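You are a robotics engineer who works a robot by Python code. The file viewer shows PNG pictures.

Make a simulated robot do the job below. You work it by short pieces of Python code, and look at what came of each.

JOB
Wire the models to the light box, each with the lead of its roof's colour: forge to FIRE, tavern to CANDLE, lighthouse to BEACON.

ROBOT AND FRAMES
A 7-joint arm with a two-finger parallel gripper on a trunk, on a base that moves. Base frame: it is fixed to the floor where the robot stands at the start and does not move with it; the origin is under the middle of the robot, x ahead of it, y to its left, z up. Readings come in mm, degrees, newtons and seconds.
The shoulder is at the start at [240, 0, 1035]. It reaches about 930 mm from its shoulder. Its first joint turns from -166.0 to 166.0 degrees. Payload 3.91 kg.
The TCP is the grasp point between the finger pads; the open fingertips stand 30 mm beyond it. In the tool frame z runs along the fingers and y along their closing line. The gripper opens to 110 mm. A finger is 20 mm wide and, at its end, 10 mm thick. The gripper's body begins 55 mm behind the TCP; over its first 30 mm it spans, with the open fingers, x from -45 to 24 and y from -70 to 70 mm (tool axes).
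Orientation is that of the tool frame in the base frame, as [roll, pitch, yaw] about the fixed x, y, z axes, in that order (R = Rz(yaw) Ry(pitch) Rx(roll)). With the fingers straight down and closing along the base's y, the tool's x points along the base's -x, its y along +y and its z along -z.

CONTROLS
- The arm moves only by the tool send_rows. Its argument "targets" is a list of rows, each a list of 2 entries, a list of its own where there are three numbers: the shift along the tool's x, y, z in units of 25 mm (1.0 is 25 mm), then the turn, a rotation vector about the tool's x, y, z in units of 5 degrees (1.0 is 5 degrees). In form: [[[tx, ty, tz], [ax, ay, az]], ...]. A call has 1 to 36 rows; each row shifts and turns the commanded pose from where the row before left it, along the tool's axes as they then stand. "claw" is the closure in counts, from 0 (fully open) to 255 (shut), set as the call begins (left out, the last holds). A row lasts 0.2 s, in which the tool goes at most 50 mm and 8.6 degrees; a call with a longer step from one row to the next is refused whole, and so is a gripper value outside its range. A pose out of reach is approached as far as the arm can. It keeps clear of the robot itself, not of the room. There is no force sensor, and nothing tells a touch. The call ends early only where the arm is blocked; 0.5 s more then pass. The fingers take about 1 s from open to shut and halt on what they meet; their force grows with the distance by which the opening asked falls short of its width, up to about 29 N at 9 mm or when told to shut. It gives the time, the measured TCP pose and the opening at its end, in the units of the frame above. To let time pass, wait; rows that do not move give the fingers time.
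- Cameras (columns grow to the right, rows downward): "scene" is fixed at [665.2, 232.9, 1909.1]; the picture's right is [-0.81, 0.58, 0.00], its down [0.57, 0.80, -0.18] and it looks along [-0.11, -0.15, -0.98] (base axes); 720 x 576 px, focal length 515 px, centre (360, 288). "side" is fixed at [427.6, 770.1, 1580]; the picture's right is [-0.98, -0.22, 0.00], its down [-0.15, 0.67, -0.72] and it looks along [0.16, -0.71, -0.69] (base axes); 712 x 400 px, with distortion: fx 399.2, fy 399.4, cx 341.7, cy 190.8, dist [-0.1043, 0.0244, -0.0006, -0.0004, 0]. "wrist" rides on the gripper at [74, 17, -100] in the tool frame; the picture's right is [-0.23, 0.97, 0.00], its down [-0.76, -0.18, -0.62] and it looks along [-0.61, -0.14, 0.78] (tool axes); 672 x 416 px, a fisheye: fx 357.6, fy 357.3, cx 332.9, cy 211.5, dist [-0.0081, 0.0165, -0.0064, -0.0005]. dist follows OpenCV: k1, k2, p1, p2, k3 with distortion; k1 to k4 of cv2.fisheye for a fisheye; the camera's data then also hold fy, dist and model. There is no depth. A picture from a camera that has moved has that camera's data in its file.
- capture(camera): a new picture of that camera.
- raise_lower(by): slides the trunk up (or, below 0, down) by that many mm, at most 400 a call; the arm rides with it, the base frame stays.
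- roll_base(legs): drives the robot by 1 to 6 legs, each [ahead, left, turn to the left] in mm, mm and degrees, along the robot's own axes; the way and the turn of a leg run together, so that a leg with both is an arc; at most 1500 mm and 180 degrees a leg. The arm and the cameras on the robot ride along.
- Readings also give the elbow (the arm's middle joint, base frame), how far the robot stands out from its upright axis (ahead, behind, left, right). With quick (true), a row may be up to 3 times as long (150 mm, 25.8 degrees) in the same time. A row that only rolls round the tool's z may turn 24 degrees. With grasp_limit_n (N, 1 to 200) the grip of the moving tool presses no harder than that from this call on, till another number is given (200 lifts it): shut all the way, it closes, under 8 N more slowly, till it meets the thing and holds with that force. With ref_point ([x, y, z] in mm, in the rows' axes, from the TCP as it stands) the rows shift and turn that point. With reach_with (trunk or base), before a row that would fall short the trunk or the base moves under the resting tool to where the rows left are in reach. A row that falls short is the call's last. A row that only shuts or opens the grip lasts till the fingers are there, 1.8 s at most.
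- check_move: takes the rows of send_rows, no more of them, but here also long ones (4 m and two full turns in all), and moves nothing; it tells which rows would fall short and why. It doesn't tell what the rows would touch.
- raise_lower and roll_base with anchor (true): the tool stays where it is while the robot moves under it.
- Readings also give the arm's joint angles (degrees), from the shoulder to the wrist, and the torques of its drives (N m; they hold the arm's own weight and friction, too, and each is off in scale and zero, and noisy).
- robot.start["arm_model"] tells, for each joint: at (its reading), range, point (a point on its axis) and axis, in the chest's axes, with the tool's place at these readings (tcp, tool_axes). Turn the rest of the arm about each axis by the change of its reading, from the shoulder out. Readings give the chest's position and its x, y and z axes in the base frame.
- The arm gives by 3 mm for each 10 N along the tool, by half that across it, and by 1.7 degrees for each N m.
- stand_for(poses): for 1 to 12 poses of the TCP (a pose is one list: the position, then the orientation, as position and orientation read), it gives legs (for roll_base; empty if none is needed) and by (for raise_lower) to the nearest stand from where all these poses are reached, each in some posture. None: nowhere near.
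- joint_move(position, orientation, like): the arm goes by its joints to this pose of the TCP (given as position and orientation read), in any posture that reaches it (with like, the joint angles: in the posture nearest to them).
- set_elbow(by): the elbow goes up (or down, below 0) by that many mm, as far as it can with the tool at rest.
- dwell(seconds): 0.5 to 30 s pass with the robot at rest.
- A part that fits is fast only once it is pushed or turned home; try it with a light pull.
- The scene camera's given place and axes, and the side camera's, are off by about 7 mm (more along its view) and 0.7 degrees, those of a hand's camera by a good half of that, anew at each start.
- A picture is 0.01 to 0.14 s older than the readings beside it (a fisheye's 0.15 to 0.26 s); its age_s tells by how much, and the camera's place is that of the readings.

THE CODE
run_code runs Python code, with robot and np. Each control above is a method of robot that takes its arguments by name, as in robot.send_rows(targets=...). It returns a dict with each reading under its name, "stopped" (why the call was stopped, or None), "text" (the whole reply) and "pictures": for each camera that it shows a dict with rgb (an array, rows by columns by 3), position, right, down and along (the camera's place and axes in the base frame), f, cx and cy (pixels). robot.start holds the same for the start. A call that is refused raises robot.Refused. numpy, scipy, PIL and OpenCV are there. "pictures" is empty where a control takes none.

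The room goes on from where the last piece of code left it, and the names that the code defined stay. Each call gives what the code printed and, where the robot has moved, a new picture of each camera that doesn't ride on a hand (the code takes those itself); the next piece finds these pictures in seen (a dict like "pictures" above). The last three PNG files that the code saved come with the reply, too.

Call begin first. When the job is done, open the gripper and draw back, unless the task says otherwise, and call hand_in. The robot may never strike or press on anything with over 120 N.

Request:
begin()

```text
The code runs in /workdir/runs/start0.
time_s: 0.0
position: [414.4, -277.0, 1042.7]
orientation: [-180.0, 0.0, 180.0]
opening: 109.9
joint angles: [-13.2, 111.7, 62.9, 125.9, 56.5, 97.2, 59.8]
joint torques: [0.67, 10.17, -7.11, -3.91, 0.03, -0.01, 0.09]
elbow: [563.2, 41.0, 1182.6]
trunk travel left (down, up): [-550.0, 132.0]
robot x, y, heading: [-2.7, 1.0, -0.1]
stands out: [645.0, 340.0, 340.0, 347.0]
chest position: [139.4, 0.2, 1034.8]
chest axes: [[1.0, 0.0, 0.0], [0.0, 1.0, 0.0], [0.0, 0.0, 1.0]]
at 0 s; pictures: scene, side
```

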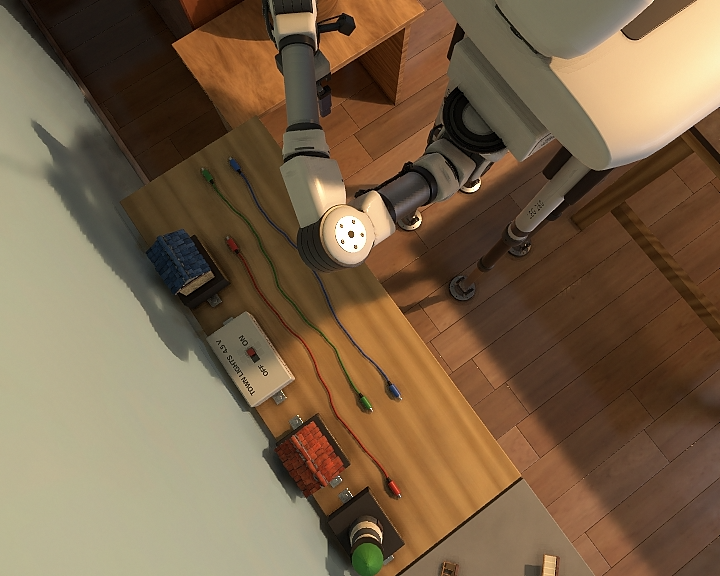

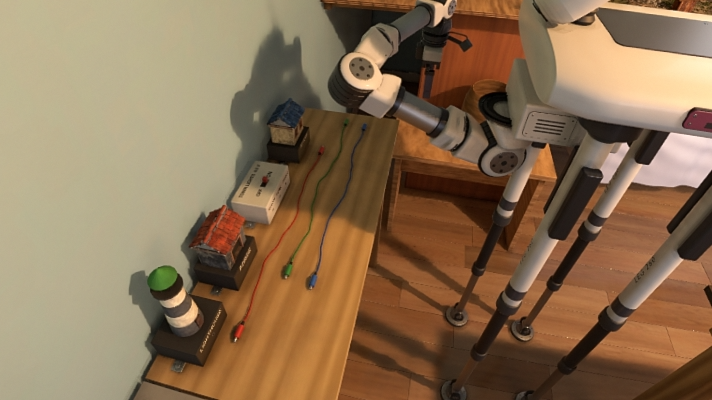

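```python
import numpy as np, cv2
from PIL import Image
s=robot.start
for k,v in s.items():
    if k!='pictures': print(k, v)
for c,p in s['pictures'].items():
    print(c,{k:(v if k!='rgb' else v.shape) for k,v in p.items()})
r=robot.capture(camera='wrist')
print(r['text'])
p=r['pictures']['wrist']
print({k:(v if k!='rgb' else v.shape) for k,v in p.items()})
Image.fromarray(p['rgb']).save('w.png')
Image.fromarray(s['pictures']['scene']['rgb']).crop((100,120,540,576)).resize((1320,1368),Image.LANCZOS).save('a.png')
Image.fromarray(s['pictures']['side']['rgb']).crop((120,80,420,400)).resize((1200,1280),Image.LANCZOS).save('b.png')
```

```text
stopped None
text time_s: 0.0
position: [414.4, -277.0, 1042.7]
orientation: [-180.0, 0.0, 180.0]
opening: 109.9
joint angles: [-13.2, 111.7, 62.9, 125.9, 56.5, 97.2, 59.8]
joint torques: [0.67, 10.17, -7.11, -3.91, 0.03, -0.01, 0.09]
elbow: [563.2, 41.0, 1182.6]
trunk travel left (down, up): [-550.0, 132.0]
robot x, y, heading: [-2.7, 1.0, -0.1]
stands out: [645.0, 340.0, 340.0, 347.0]
chest position: [139.4, 0.2, 1034.8]
chest axes: [[1.0, 0.0, 0.0], [0.0, 1.0, 0.0], [0.0, 0.0, 1.0]]
time_s 0.0
position [414.4, -277.0, 1042.7]
orientation [-180.0, 0.0, 180.0]
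opening 109.9
joint angles [-13.2, 111.7, 62.9, 125.9, 56.5, 97.2, 59.8]
joint torques [0.67, 10.17, -7.11, -3.91, 0.03, -0.01, 0.09]
elbow [563.2, 41.0, 1182.6]
trunk travel left (down, up) [-550.0, 132.0]
robot x, y, heading [-2.7, 1.0, -0.1]
stands out [645.0, 340.0, 340.0, 347.0]
chest position [139.4, 0.2, 1034.8]
chest axes [[1.0, 0.0, 0.0], [0.0, 1.0, 0.0], [0.0, 0.0, 1.0]]
arm_model {'at': [-13.21, 111.72, 62.86, 125.87, 56.46, 97.25, 59.85], 'range': [[-164.0, 164.0], [-66.0, 124.0], [-147.0, 147.0], [2.0, 147.0], [-164.0, 164.0], [-115.0, 115.0], [-172.0, 172.0]], 'point': [[100.0, 0.0, 100.0], [100.0, 0.0, 0.0], [197.7, 22.9, 40.0], [427.0, 44.5, 148.1], [396.2, -67.0, 182.1], [274.2, -276.9, 213.0], [274.2, -276.9, 143.0]], 'axis': [[0.0, 0.0, -1.0], [0.2285, -0.9736, 0.0], [0.9045, 0.2122, 0.37], [0.4248, -0.3688, -0.8268], [-0.4984, -0.8577, 0.1265], [0.8646, -0.5024, 0.0001], [-0.0001, -0.0004, -1.0]], 'slides': [False, False, False, False, False, False, False], 'tcp': [274.2, -277.0, 8.0], 'tool_axes': [[-1.0, 0.0001, 0.0001], [0.0001, 1.0, -0.0004], [-0.0001, -0.0004, -1.0]]}
scene {'position': array([ 665.2,  232.9, 1909.1]), 'right': array([-0.8132,  0.582 ,  0.    ]), 'down': array([ 0.572 ,  0.7993, -0.1841]), 'along': array([-0.1071, -0.1497, -0.9829]), 'f': 515.3, 'cx': 360.0, 'cy': 288.0, 'age_s': 0.095, 'rgb': (576, 720, 3)}
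wrist {'position': array([ 340.7, -260.2, 1142.2]), 'right': array([ 2.264e-01,  9.740e-01, -1.000e-04]), 'down': array([ 0.7619, -0.177 ,  0.6231]), 'along': array([ 0.6069, -0.1412, -0.7822]), 'f': 357.6, 'cx': 332.9, 'cy': 211.5, 'fy': 357.3, 'dist': array([-0.0081,  0.0165, -0.0064, -0.0005]), 'model': 'fisheye', 'age_s': 0.222, 'rgb': (416, 672, 3)}
side {'position': array([ 427.6,  770.1, 1580. ]), 'right': array([-0.9756, -0.2195,  0.    ]), 'down': array([-0.1516,  0.6736, -0.7233]), 'along': array([ 0.1588, -0.7057, -0.6905]), 'f': 399.2, 'cx': 341.7, 'cy': 190.8, 'fy': 399.4, 'dist': array([-0.1043,  0.0244, -0.0006, -0.0004,  0.    ]), 'model': 'radial', 'age_s': 0.091, 'rgb': (400, 712, 3)}
taken
{'position': array([ 340.7, -260.2, 1142.2]), 'right': array([ 2.264e-01,  9.740e-01, -1.000e-04]), 'down': array([ 0.7619, -0.177 ,  0.6231]), 'along': array([ 0.6069, -0.1412, -0.7822]), 'f': 357.6, 'cx': 332.9, 'cy': 211.5, 'fy': 357.3, 'dist': array([-0.0081,  0.0165, -0.0064, -0.0005]), 'model': 'fisheye', 'age_s': 0.222, 'rgb': (416, 672, 3)}
at 0 s; pictures: w.png, a.png, b.png
```

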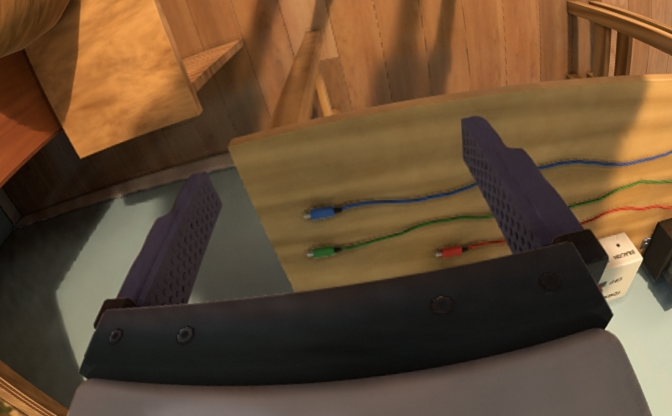

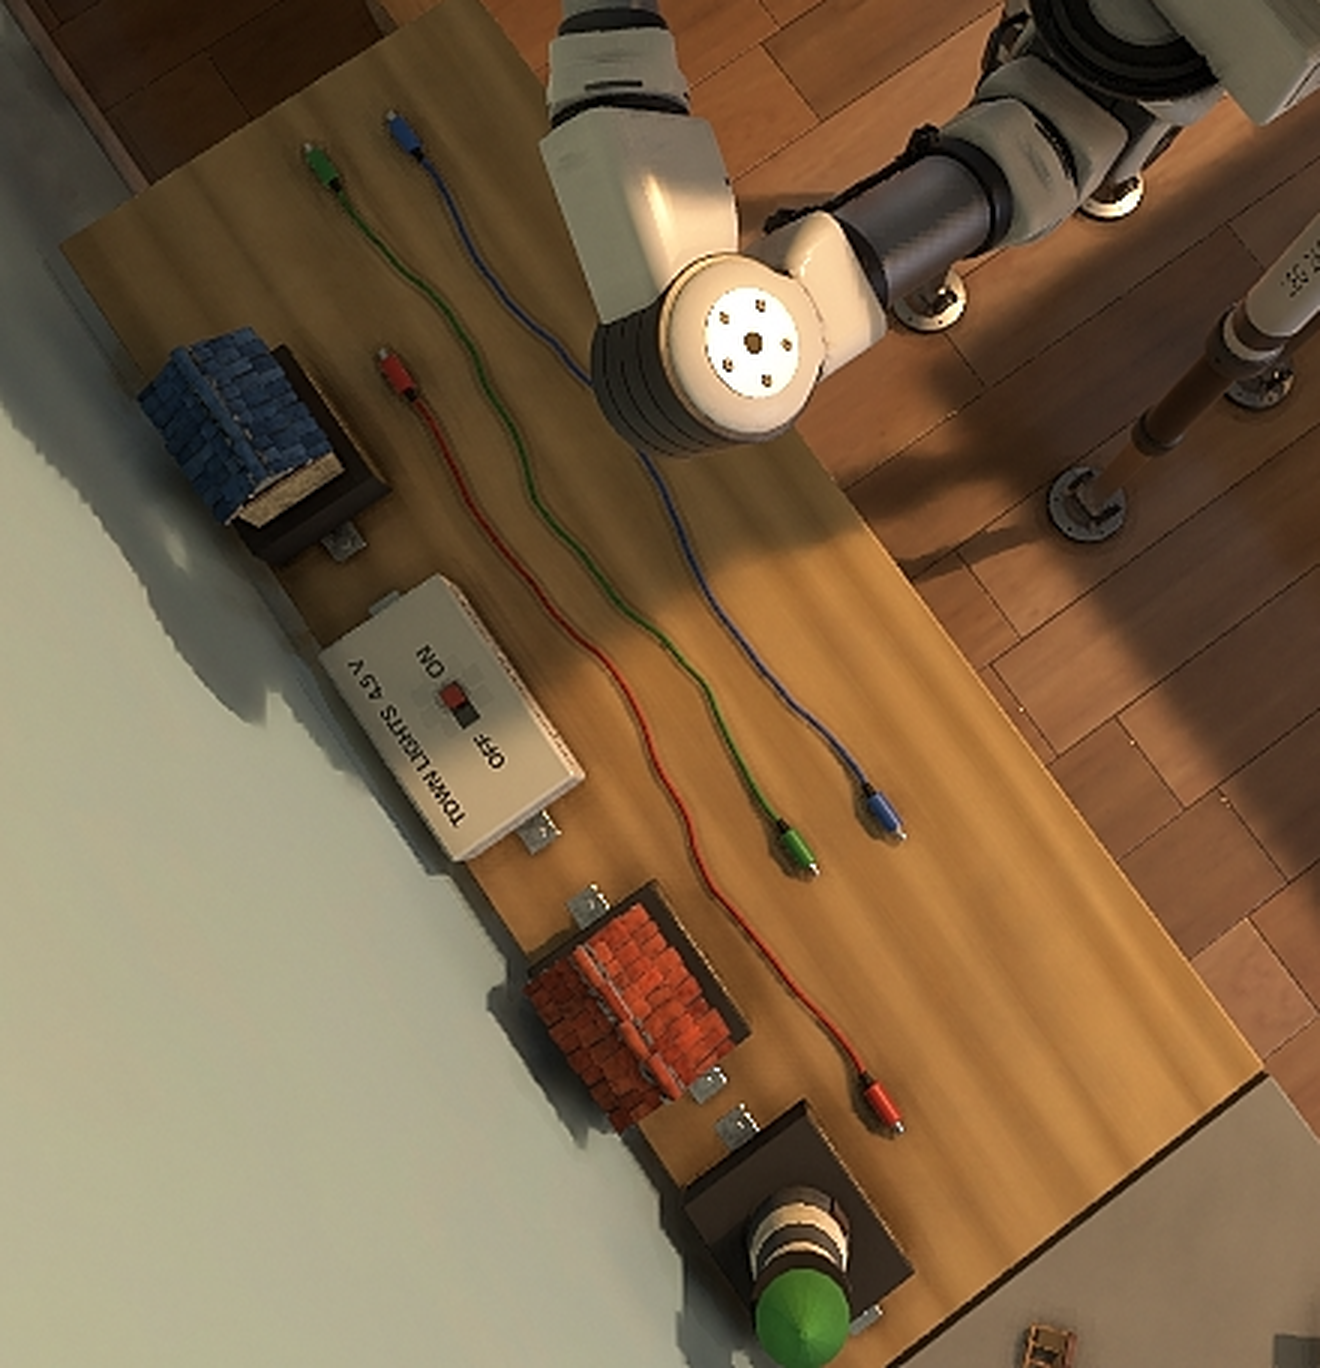

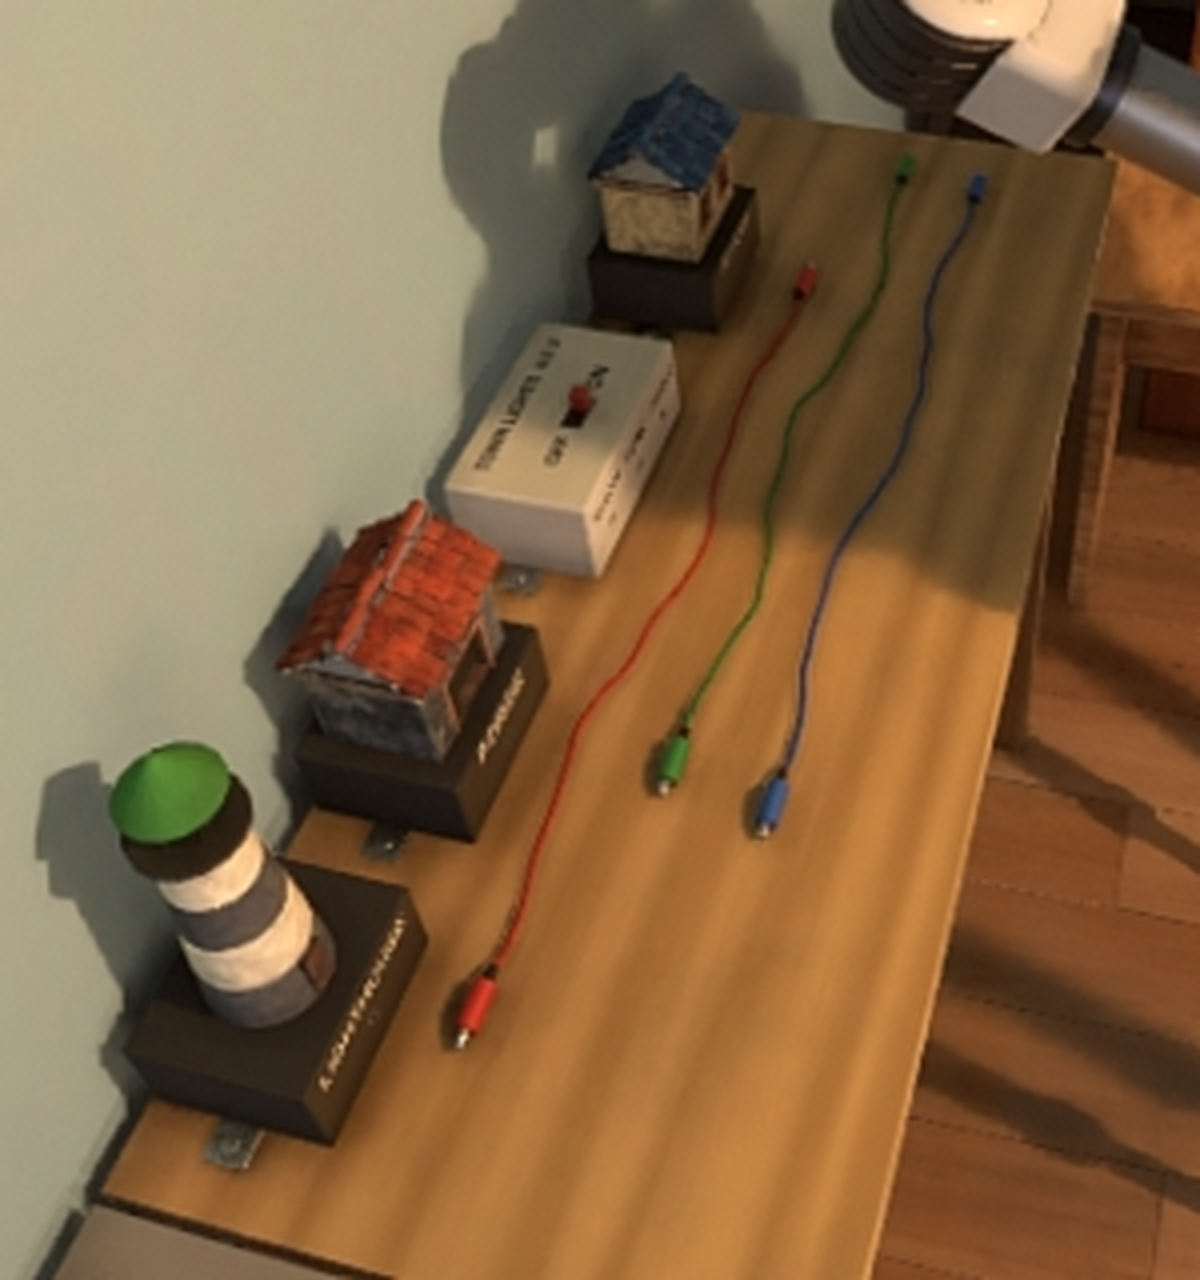

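```python
from scipy.spatial.transform import Rotation as Rot
from scipy.optimize import least_squares
np.set_printoptions(precision=2,suppress=True,linewidth=160)
def camR(p):
    R=np.array([p['right'],p['down'],p['along']],float).T
    u,_,vt=np.linalg.svd(R); return u@vt
def Kof(p): return np.array([[p['f'],0,p['cx']],[0,p.get('fy',p['f']),p['cy']],[0,0,1.]])
def ray_c(p,uv):
    uv=np.array(uv,float).reshape(1,1,2)
    m=p.get('model')
    if m=='fisheye':
        x=(uv[0,0,0]-p['cx'])/p['f']; y=(uv[0,0,1]-p['cy'])/p['fy']
        td=np.hypot(x,y); k=p['dist']; t=td
        for i in range(20):
            t=td/(1+k[0]*t**2+k[1]*t**4+k[2]*t**6+k[3]*t**8)
        if td<1e-9: return np.array([0,0,1.])
        return np.array([x/td*np.sin(t),y/td*np.sin(t),np.cos(t)])
    elif m=='radial': n=cv2.undistortPoints(uv,Kof(p),np.array(p['dist']))[0,0]
    else: n=np.array([(uv[0,0,0]-p['cx'])/p['f'],(uv[0,0,1]-p['cy'])/p['f']])
    d=np.array([n[0],n[1],1.]); return d/np.linalg.norm(d)
def ray(p,uv): return np.array(p['position'],float), camR(p)@ray_c(p,uv)
def proj_c(p,Xc):
    Xc=np.atleast_2d(Xc); m=p.get('model')
    if m=='fisheye':
        r=np.hypot(Xc[:,0],Xc[:,1]); t=np.arctan2(r,Xc[:,2]); k=p['dist']
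        td=t*(1+k[0]*t**2+k[1]*t**4+k[2]*t**6+k[3]*t**8); s=td/np.maximum(r,1e-9)
        return np.c_[p['cx']+p['f']*s*Xc[:,0],p['cy']+p['fy']*s*Xc[:,1]]
    if m=='radial':
        return cv2.projectPoints(Xc.reshape(-1,1,3),np.zeros(3),np.zeros(3),Kof(p),np.array(p['dist']))[0][:,0]
    return np.c_[p['cx']+p['f']*Xc[:,0]/Xc[:,2],p['cy']+p['f']*Xc[:,1]/Xc[:,2]]
def proj(p,X):
    X=np.atleast_2d(np.array(X,float)); return proj_c(p,(X-np.array(p['position']))@camR(p))
def tri(obs):
    A=np.zeros((3,3));b=np.zeros(3);rs=[]
    for p,uv in obs:
        o,d=ray(p,uv);M=np.eye(3)-np.outer(d,d);A+=M;b+=M@o;rs.append((o,M))
    X=np.linalg.solve(A,b); return X,np.array([np.linalg.norm(M@(X-o)) for o,M in rs])
def onplane(p,uv,val,ax=2):
    o,d=ray(p,uv); return o+d*(val-o[ax])/d[ax]
S0=s['pictures']['scene'];D0=s['pictures']['side'];W0=p
A=lambda x,y:(100+(x+.5)/3-.5,120+(y+.5)/3-.5)
B=lambda x,y:(120+(x+.5)/4-.5,80+(y+.5)/4-.5)
pts={'redL':(A(883,1103),B(477,1005)),'greenL':(A(797,848),B(674,760)),'blueL':(A(884,813),B(772,803)),
'redR':(A(397,374),B(806,280)),'greenR':(A(322,166),B(905,168)),'blueR':(A(404,135),B(977,187)),
'boxFL':(A(584,776),B(585,510)),'boxFR':(A(441,574),B(672,343)),'boxBL':(A(456,860),B(445,487)),'boxBR':(A(320,652),B(542,324)),
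'lhFL':(A(912,1273),B(305,1098)),'lhFR':(A(805,1102),B(408,886)),'foFL':(A(749,1034),B(457,783)),'foFR':(A(653,882),B(535,627)),
'tavFL':(A(388,488),B(711,275)),'tavFR':(A(285,345),B(752,187)),'tabFR':(A(470,-10),B(1115,157)),'lhtop':(A(806,1338),B(160,752)),
'foridgeL':(A(678,1095),B(343,645)),'foridgeR':(A(580,947),B(417,505))}
for k,(a,b) in pts.items(): print(k,*tri([(S0,a),(D0,b)]))
print(tri([(S0,A(404,135)),(D0,B(977,187)),(W0,(322,213))]))
print(tri([(S0,A(397,374)),(D0,B(806,280)),(W0,(452,252))]))
```

```text
redL [725.69 438.77 803.83] [3.33 3.33]
greenL [673.61 267.52 804.39] [4.23 4.23]
blueL [609.78 283.56 804.58] [4.47 4.47]
redR [ 712.7  -179.56  812.44] [5.47 5.47]
greenR [ 670.32 -348.61  812.06] [5.56 5.56]
blueR [ 605.86 -333.75  812.06] [6.22 6.22]
boxFL [761.96 146.51 873.13] [2.21 2.21]
boxFR [763.78 -22.92 867.79] [3.92 3.92]
boxBL [860.84 141.41 866.16] [3.25 3.25]
boxBR [860.76 -26.18 865.31] [2.68 2.68]
lhFL [769.12 523.5  850.71] [3.04 3.04]
lhFR [767.2  402.16 847.71] [0.15 0.15]
foFL [767.49 343.31 857.25] [4.22 4.22]
foFR [765.26 228.85 856.22] [2.31 2.31]
tavFL [758.28 -92.15 875.6 ] [5.67 5.67]
tavFR [ 764.51 -223.44  862.98] [3.62 3.62]
tabFR [ 498.59 -404.43  811.95] [7.15 7.15]
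lhtop [ 813.43  464.83 1036.23] [3.95 3.95]
foridgeL [812.01 336.8  955.07] [3.39 3.39]
foridgeR [814.06 235.54 955.23] [0.58 0.58]
(array([ 604.67, -336.11,  807.04]), array([7.07, 6.26, 4.01]))
(array([ 711.32, -179.16,  809.45]), array([6.65, 5.43, 4.98]))
at 0 s; pictures: none, as the robot has not moved
```

```python
R0=np.diag([-1.,1,-1])
def ori(lean=0,yaw=0,roll=0):
    return Rot.from_euler('z',yaw,degrees=True).as_matrix()@Rot.from_euler('x',roll,degrees=True).as_matrix()@Rot.from_euler('y',-lean,degrees=True).as_matrix()@R0
def Rof(r): return Rot.from_euler('xyz',r['orientation'],degrees=True).as_matrix()
def eul(R): return [float(x) for x in Rot.from_matrix(R).as_euler('xyz',degrees=True)]
st={'r':s,'P':np.array(s['position'],float),'R':Rof(s)}
def mkrows(P0,Ra,P1,Rb,step=30,astep=6):
    rv=Rot.from_matrix(Ra.T@Rb).as_rotvec(degrees=True)
    n=max(1,int(np.ceil(max(np.linalg.norm(P1-P0)/step,np.linalg.norm(rv)/astep)-1e-6)))
    rows=[];R=Ra.copy();dR=Rot.from_rotvec(rv/n,degrees=True).as_matrix()
    for i in range(n):
        t=R.T@(P1-P0)/n
        rows.append([[float(x) for x in t/25],[float(x) for x in rv/n/5]]);R=R@dR
    return rows
def brief(r):
    e=np.array(r['position'])-st['P']; ea=Rot.from_matrix(Rof(r)@st['R'].T).as_rotvec(degrees=True)
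    print('t',r['time_s'],'pos',r['position'],'err',e,'aerr',ea,'open',r['opening'],'stop',r['stopped'],'\n   q',r['joint angles'],'elb',r['elbow'],'tq',r['joint torques'])
def move(P=None,R=None,step=30,astep=6,show=True,**kw):
    P=st['P'].copy() if P is None else np.array(P,float); R=st['R'] if R is None else R
    rows=mkrows(st['P'],st['R'],P,R,step,astep)
    for i in range(0,len(rows),36):
        r=robot.send_rows(targets=rows[i:i+36],**kw); st['r']=r
        if r['stopped']:
            print('STOPPED',r['text']); st['P']=np.array(r['position'],float); st['R']=Rof(r); raise RuntimeError('stopped')
    st['P']=P; st['R']=R
    if show: brief(r)
    return r
def chk(P,R):
    r=robot.check_move(targets=mkrows(st['P'],st['R'],np.array(P,float),R,50,8)); print(r['text']); return r
shots={}
def snap(name,cam='wrist',save=True,scale=2):
    r=robot.capture(camera=cam); p=dict(r['pictures'][cam]); p['tcp']=np.array(st['r']['position'],float); p['Rt']=Rof(st['r']); p['open']=st['r']['opening']; p['cam']=cam
    shots[name]=p
    if save:
        im=Image.fromarray(p['rgb']); im.resize((im.width*scale,im.height*scale),Image.BICUBIC).save(name+'.png')
    return p
chk([620,60,950],ori(20))
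```

```text
every row is in reach
at 0 s; pictures: scene, side
```

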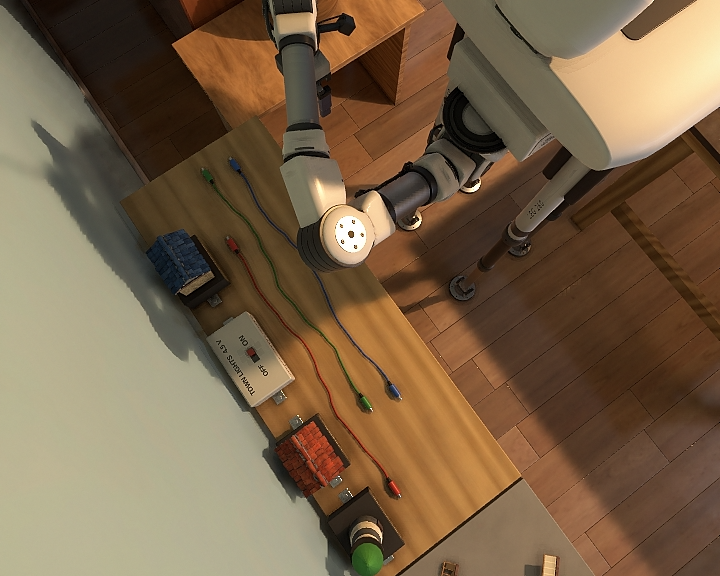

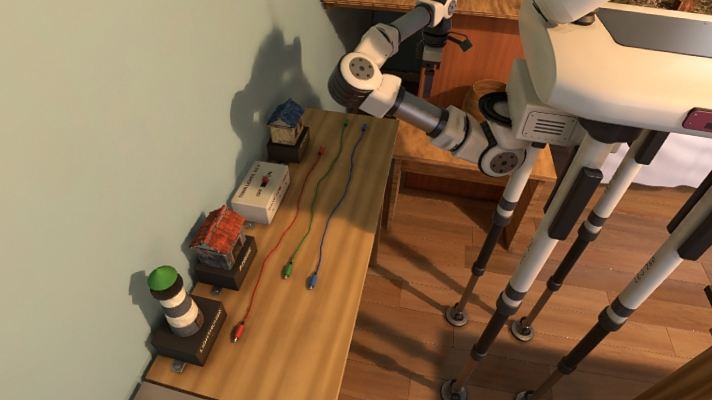

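```python
move([640,-158,950],ori(20))
robot.dwell(seconds=0.5)
snap('t1')
```

```text
t 2.5 pos [642.0, -158.0, 950.2] err [2.  0.  0.2] aerr [ 0.19 -0.   -0.23] open 109.9 stop None 
   q [-39.8, 100.0, 76.6, 127.3, 93.9, 94.0, 92.5] elb [533.6, 200.4, 1104.0] tq [0.5, 12.46, -8.74, -1.52, 0.47, -0.01, 0.05]
at 3 s; pictures: scene, side, t1.png
```

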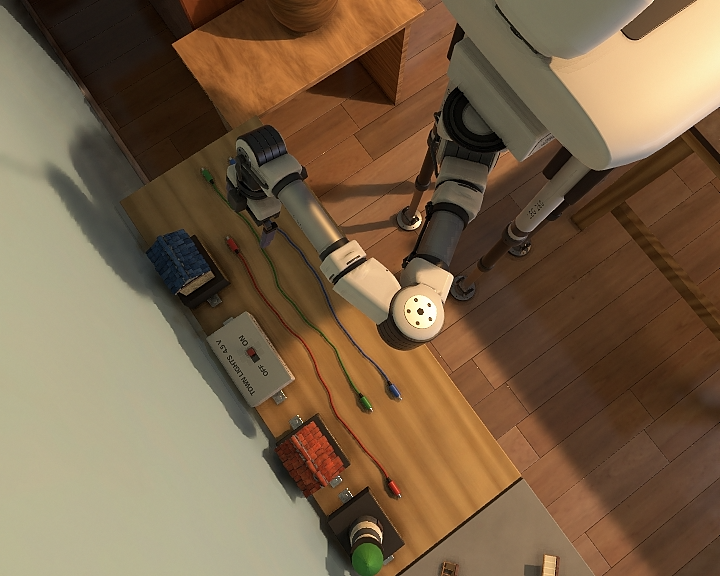

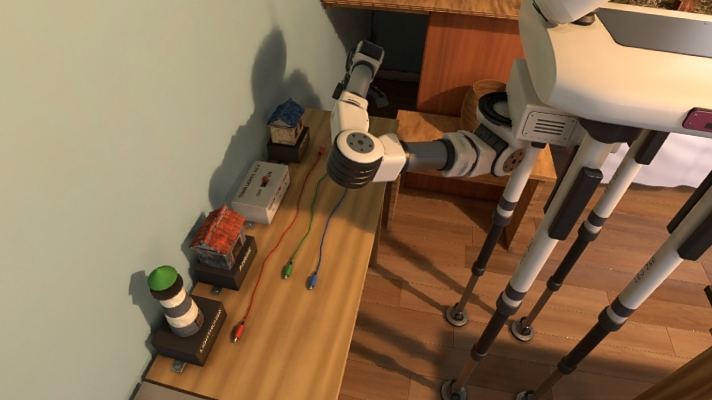

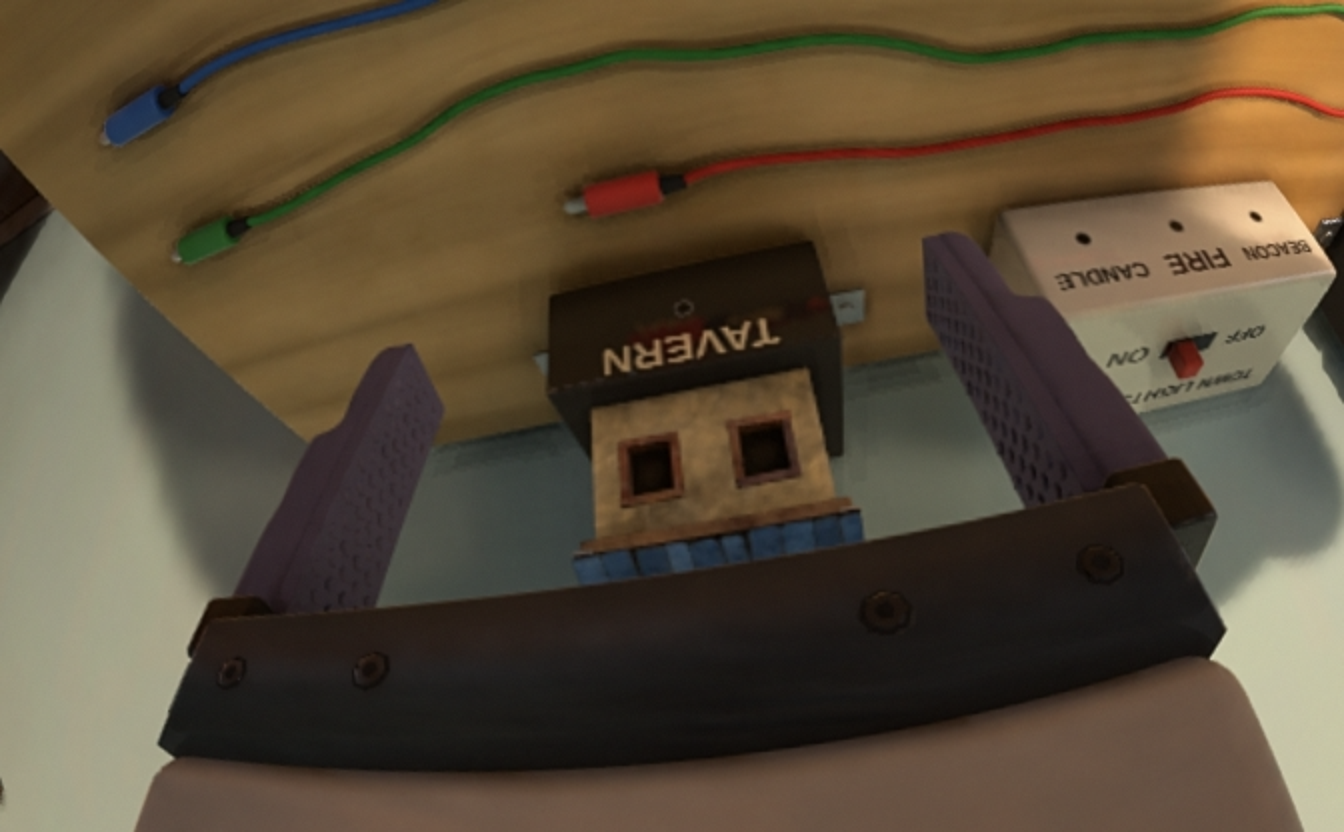

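```python
def view(name,P,R,save=True,**kw):
    move(P,R,**kw); st['r']=robot.dwell(seconds=0.6); return snap(name,save=save)
view('t2',[700,-158,865],ori(30))
view('t3',[700,-120,865],ori(35,-20))
view('t4',[705,-178,860],ori(0,0)) if False else None
```

```text
t 4.4 pos [700.5, -158.4, 865.3] err [ 0.5 -0.4  0.3] aerr [ 0.   0.2 -0.1] open 109.9 stop None 
   q [-39.0, 94.3, 91.5, 125.6, 117.2, 84.8, 91.3] elb [540.8, 199.3, 1065.5] tq [0.26, 13.58, -9.19, 0.01, 0.53, 0.1, 0.09]
t 6.2 pos [699.4, -119.2, 865.2] err [-0.6  0.8  0.2] aerr [-0.22 -0.13 -0.22] open 109.9 stop None 
   q [-53.3, 93.9, 92.8, 132.0, 120.8, 68.3, 114.0] elb [484.1, 270.5, 1061.2] tq [0.58, 11.42, -8.93, 0.27, 0.64, -0.32, 0.09]
at 7 s; pictures: scene, side, t2.png, t3.png
```

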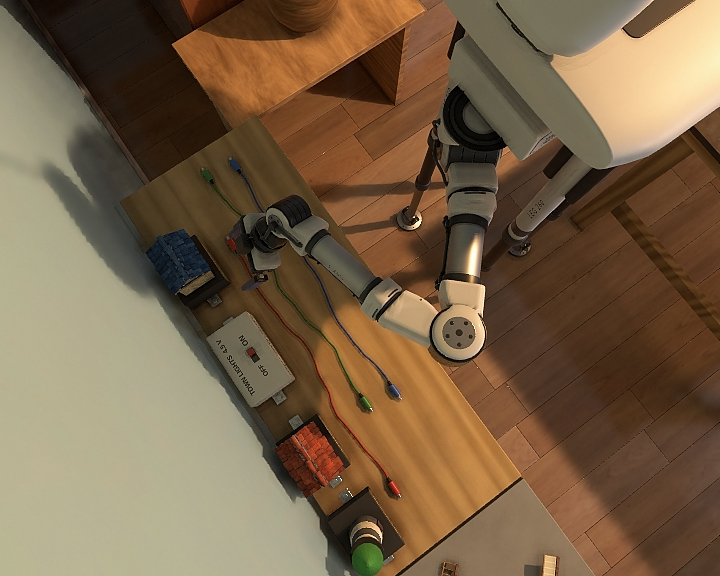

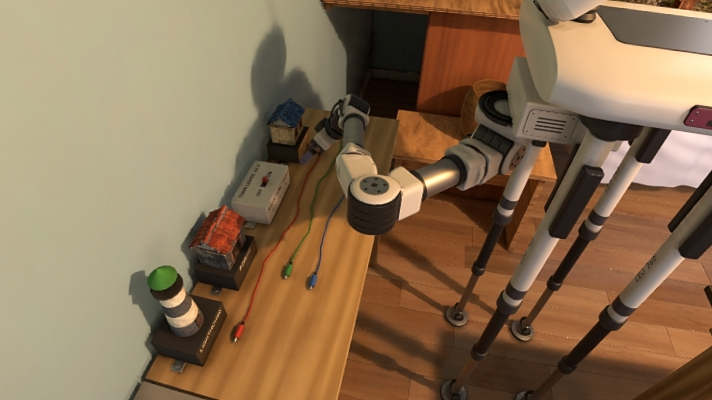

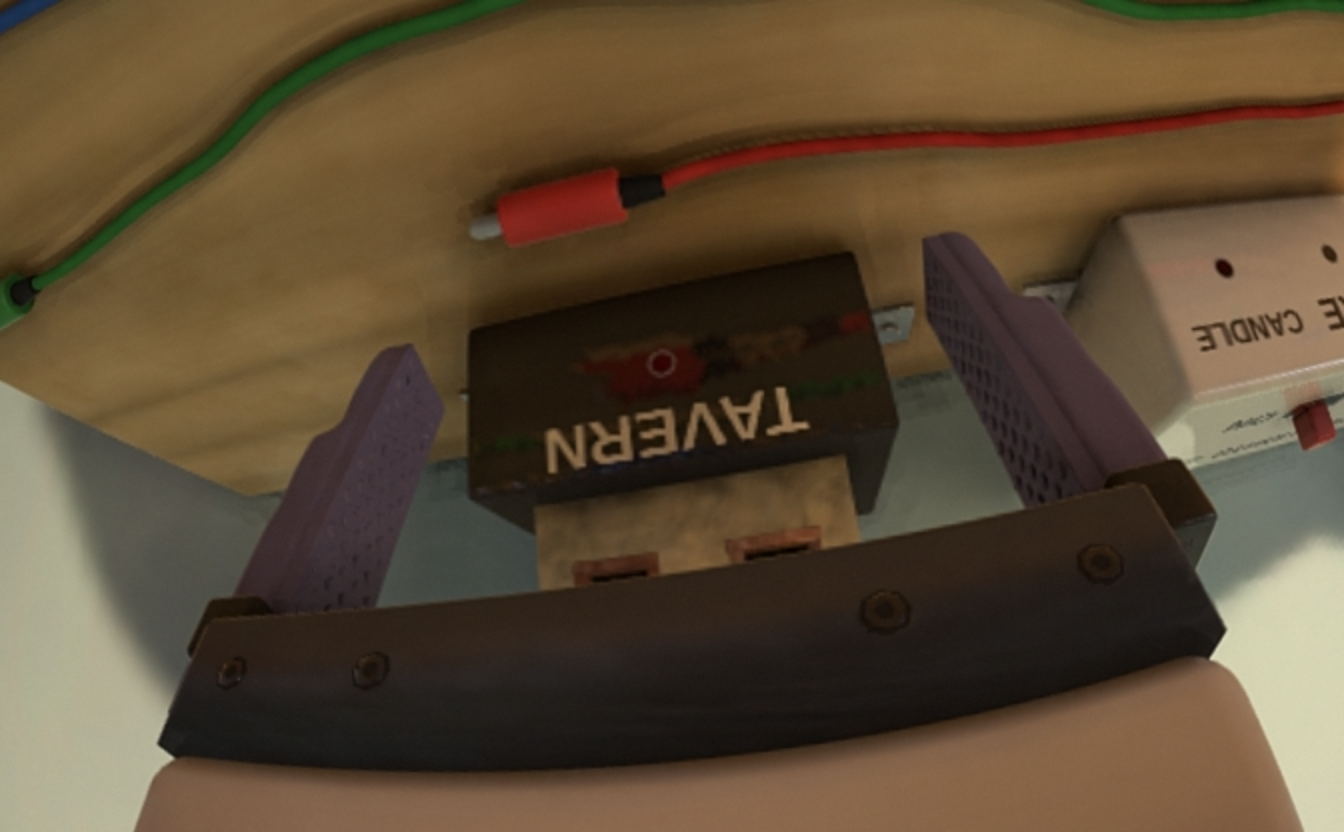

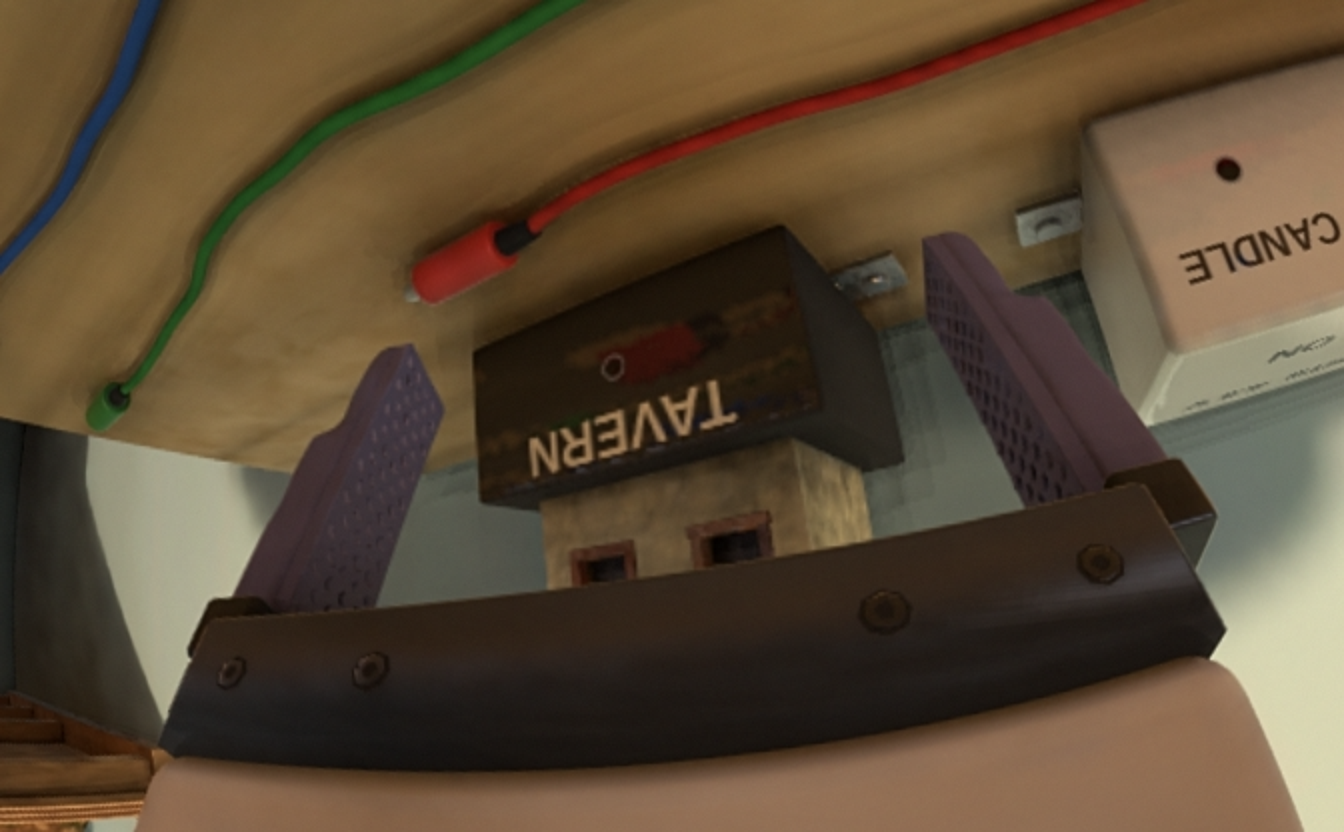

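```python
move([670,-60,885],ori(30,0))
view('b1',[690,60,870],ori(30,0))
view('b2',[670,10,875],ori(30,30),save=False)
view('b3',[690,30,875],ori(10,15,-15),save=False)
view('b4',[705,70,865],ori(50,0,0))
view('b5',[675,110,880],ori(25,-25,0))
```

```text
t 8.1 pos [668.8, -60.1, 884.3] err [-1.2 -0.1 -0.7] aerr [-0.26 -0.    0.05] open 109.9 stop None 
   q [-58.2, 96.2, 88.5, 136.4, 114.2, 80.9, 98.5] elb [457.9, 288.4, 1081.8] tq [1.12, 11.37, -8.32, -0.84, 0.53, -0.02, 0.06]
t 9.5 pos [690.1, 60.7, 870.1] err [0.1 0.7 0.1] aerr [-0.26 -0.   -0.05] open 109.9 stop None 
   q [-76.3, 94.0, 90.0, 132.7, 112.9, 71.3, 118.9] elb [359.2, 340.8, 1061.7] tq [0.24, 11.68, -8.5, -0.49, 0.59, -0.37, 0.14]
t 11.6 pos [669.1, 10.5, 874.5] err [-0.9  0.5 -0.5] aerr [ 0.1   0.17 -0.  ] open 109.9 stop None 
   q [-60.6, 96.5, 89.3, 134.3, 113.8, 93.3, 76.3] elb [446.3, 291.8, 1073.0] tq [0.4, 13.17, -8.54, -1.02, 0.64, 0.22, 0.14]
t 13.8 pos [688.6, 30.0, 875.5] err [-1.4  0.   0.5] aerr [-0.22 -0.22 -0.16] open 109.9 stop None 
   q [-70.8, 86.7, 82.3, 122.4, 92.0, 80.3, 112.4] elb [390.7, 328.0, 1017.9] tq [0.42, 12.67, -9.36, 0.28, 0.14, -0.37, 0.09]
t 16.5 pos [703.7, 70.1, 865.4] err [-1.3  0.1  0.4] aerr [-0.26 -0.   -0.21] open 109.9 stop None 
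   q [-83.1, 83.3, 95.2, 139.2, 142.4, 65.9, 114.5] elb [317.6, 350.4, 990.6] tq [0.95, 11.33, -8.97, 1.5, 0.82, -0.34, 0.03]
t 18.8 pos [675.1, 111.2, 879.6] err [ 0.1  1.2 -0.4] aerr [-0.33 -0.07  0.07] open 109.9 stop None 
   q [-86.0, 97.2, 90.1, 126.5, 91.4, 61.4, 162.5] elb [302.2, 355.0, 1085.6] tq [0.11, 11.86, -8.88, -0.48, 0.24, -0.41, 0.07]
at 19 s; pictures: scene, side, b1.png, b4.png, b5.png
```

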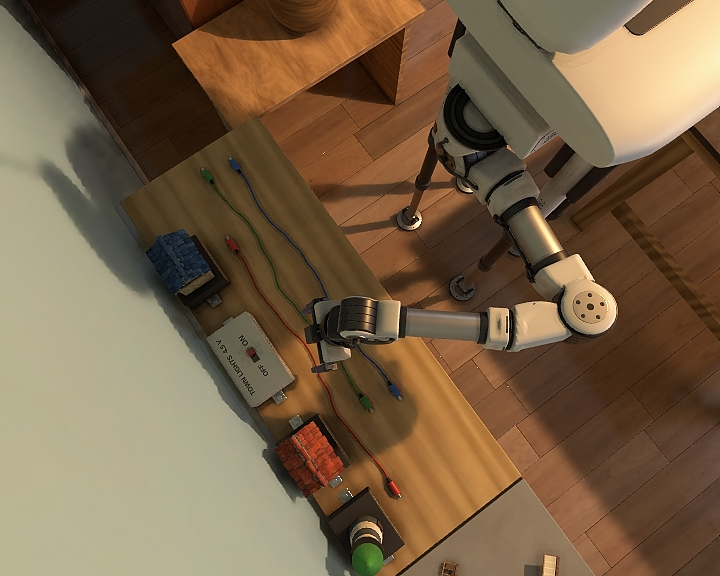

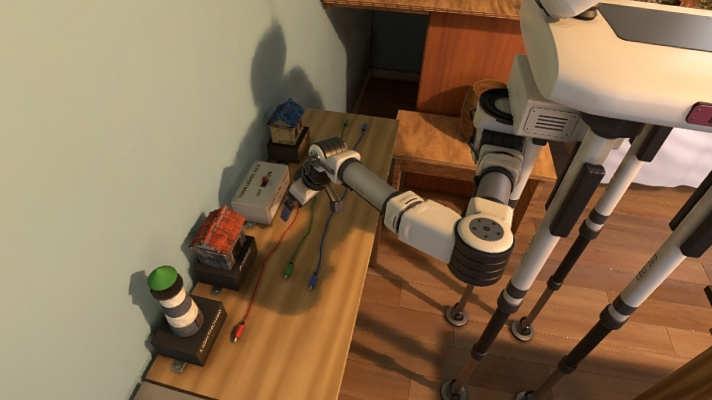

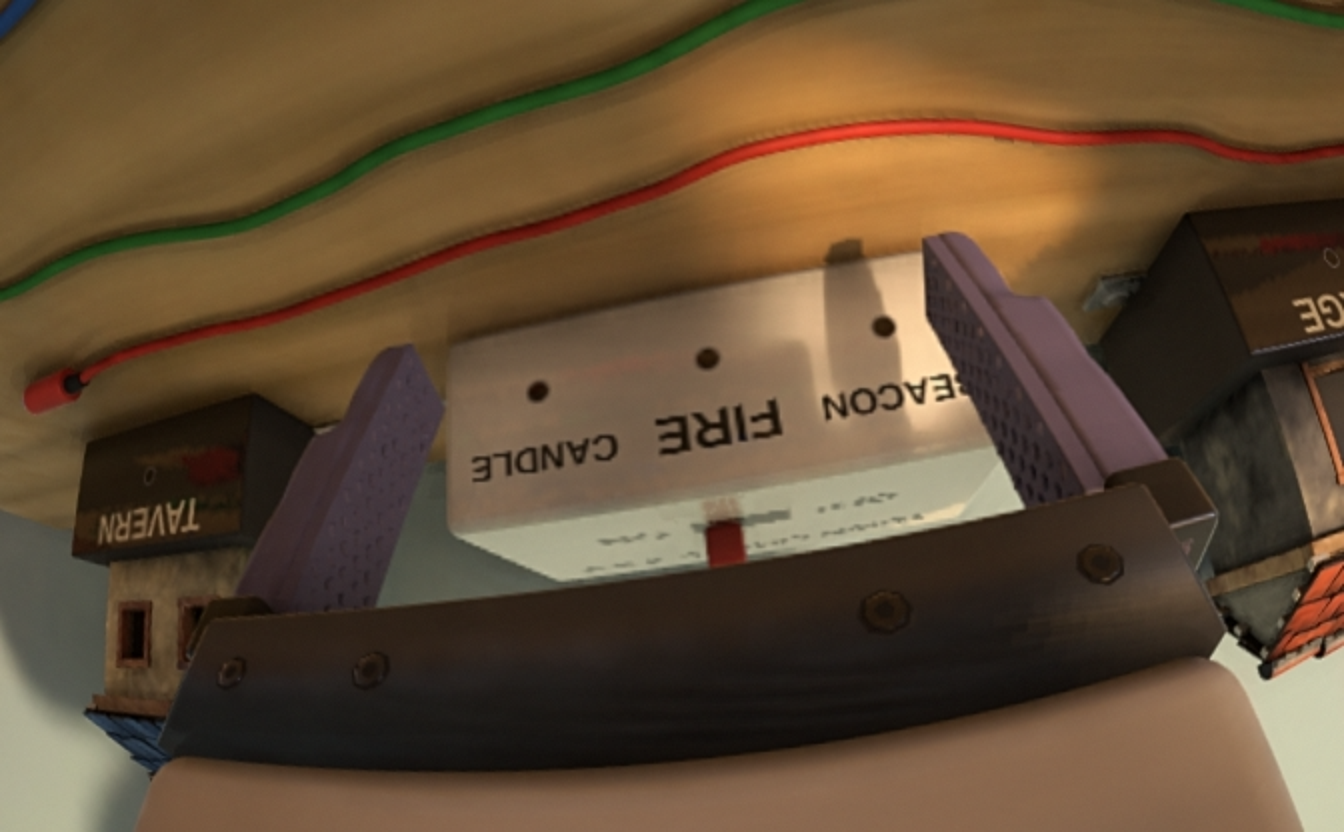

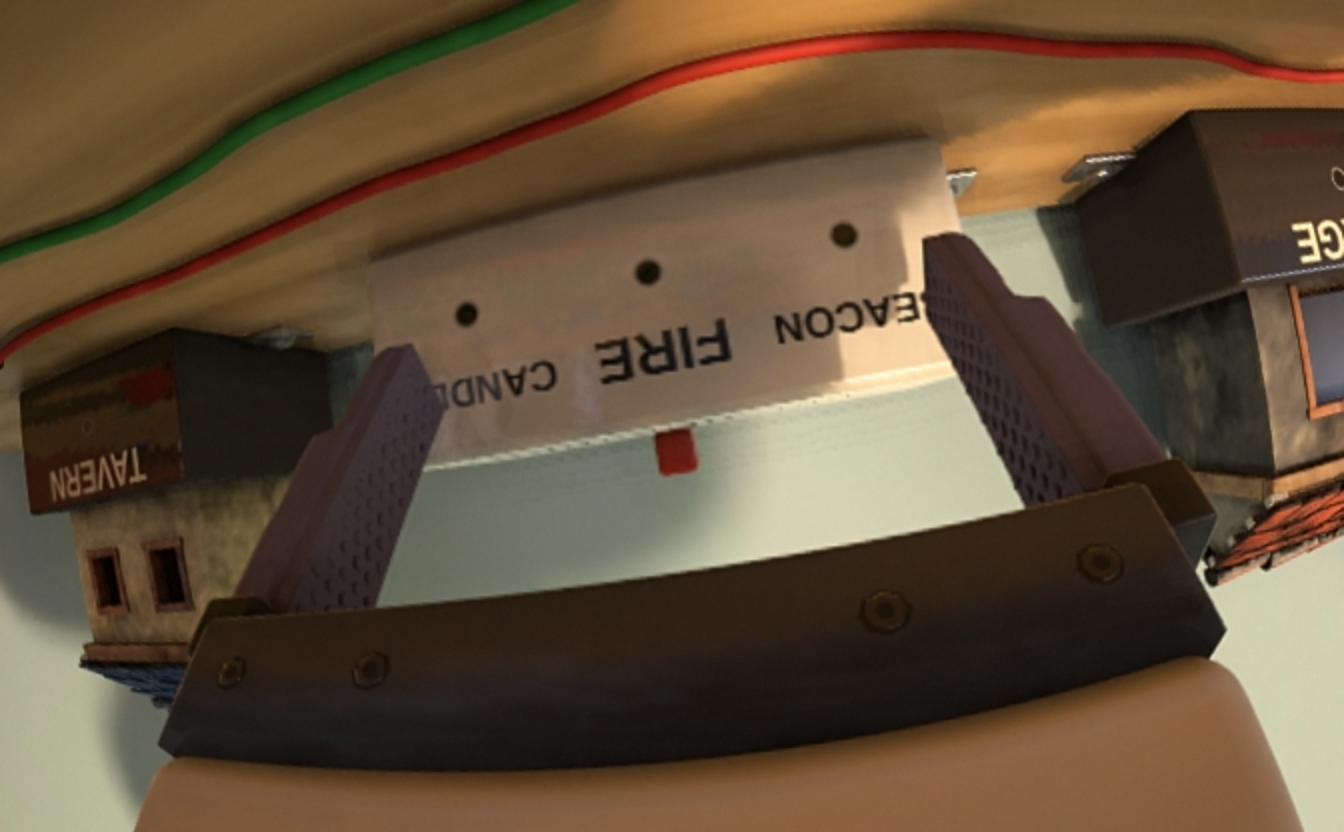

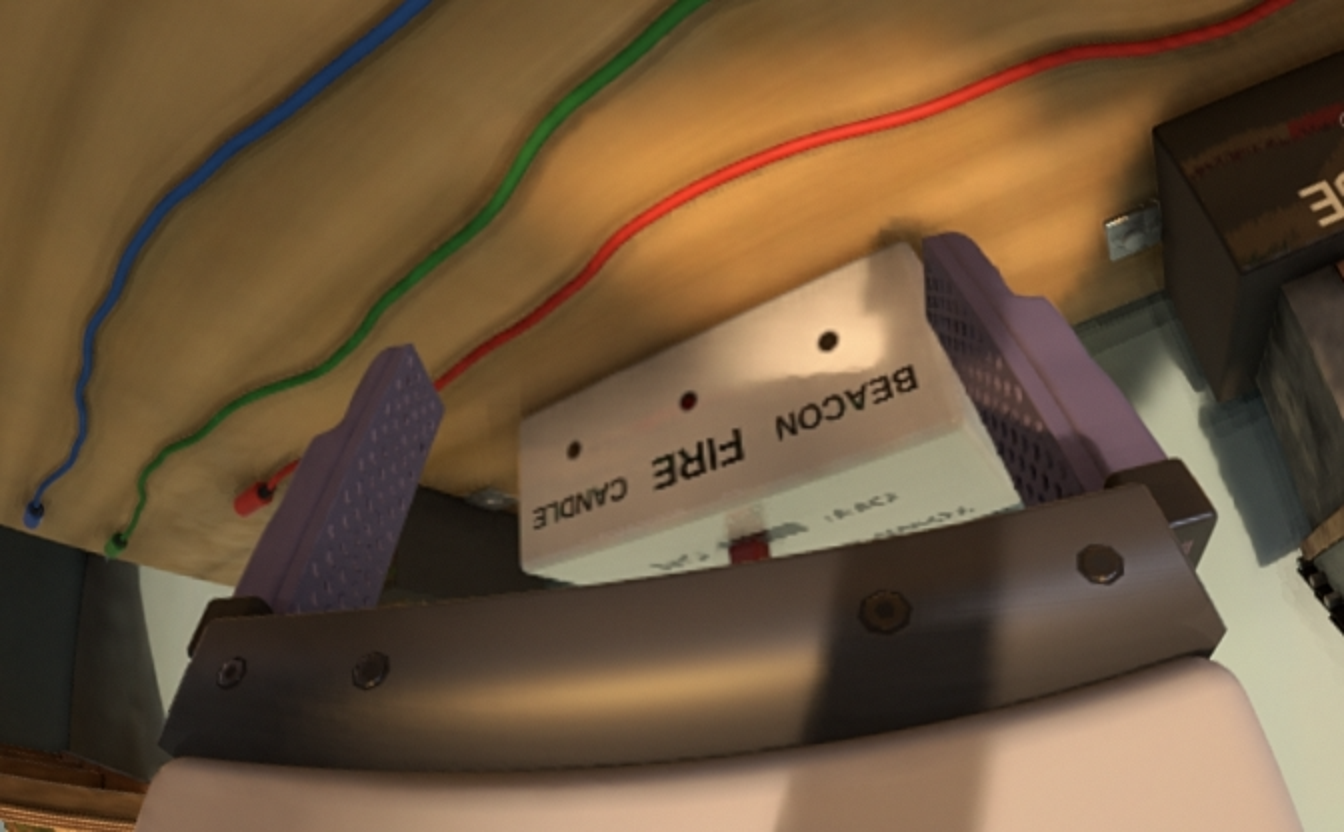

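```python
move([650,60,940],ori(25,0))
r=robot.raise_lower(by=125,anchor=True); st['r']=r; brief(r); print(r['text'])
r=robot.set_elbow(by=250); st['r']=r; brief(r)
```

```text
t 20.9 pos [648.9, 59.5, 939.2] err [-1.1 -0.5 -0.8] aerr [-0.09 -0.2   0.26] open 109.9 stop None 
   q [-81.6, 108.7, 80.7, 135.4, 92.0, 69.1, 120.4] elb [323.2, 329.3, 1156.3] tq [0.21, 10.05, -8.01, -2.32, 0.49, -0.32, 0.18]
t 23.3 pos [648.7, 58.9, 938.4] err [-1.3 -1.1 -1.6] aerr [-0.18 -0.2   0.02] open 109.9 stop None 
   q [-77.3, 99.7, 100.9, 137.1, 115.2, 63.9, 112.5] elb [354.3, 342.0, 1214.6] tq [0.09, 11.72, -8.11, 0.22, 0.39, -0.05, 0.1]
time_s: 23.3
position: [648.7, 58.9, 938.4]
orientation: [-179.8, 25.2, -179.9]
opening: 109.9
joint angles: [-77.3, 99.7, 100.9, 137.1, 115.2, 63.9, 112.5]
joint torques: [0.09, 11.72, -8.11, 0.22, 0.39, -0.05, 0.1]
elbow: [354.3, 342.0, 1214.6]
trunk travel left (down, up): [-676.0, 6.0]
robot x, y, heading: [-2.7, 1.0, -0.1]
stands out: [671.0, 340.0, 412.0, 340.0]
chest position: [140.2, 0.1, 1160.5]
chest axes: [[1.0, 0.0, -0.0001], [0.0, 1.0, 0.0], [0.0001, 0.0, 1.0]]
t 24.4 pos [649.0, 58.3, 939.3] err [-1.  -1.7 -0.7] aerr [ 0.  -0.2  0.1] open 109.9 stop None 
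   q [-71.5, 119.0, 110.8, 137.1, 113.2, 45.6, 102.4] elb [370.6, 291.6, 1323.7] tq [0.3, 10.74, -6.36, -1.55, 0.3, -0.18, 0.13]
at 24 s; pictures: scene, side
```

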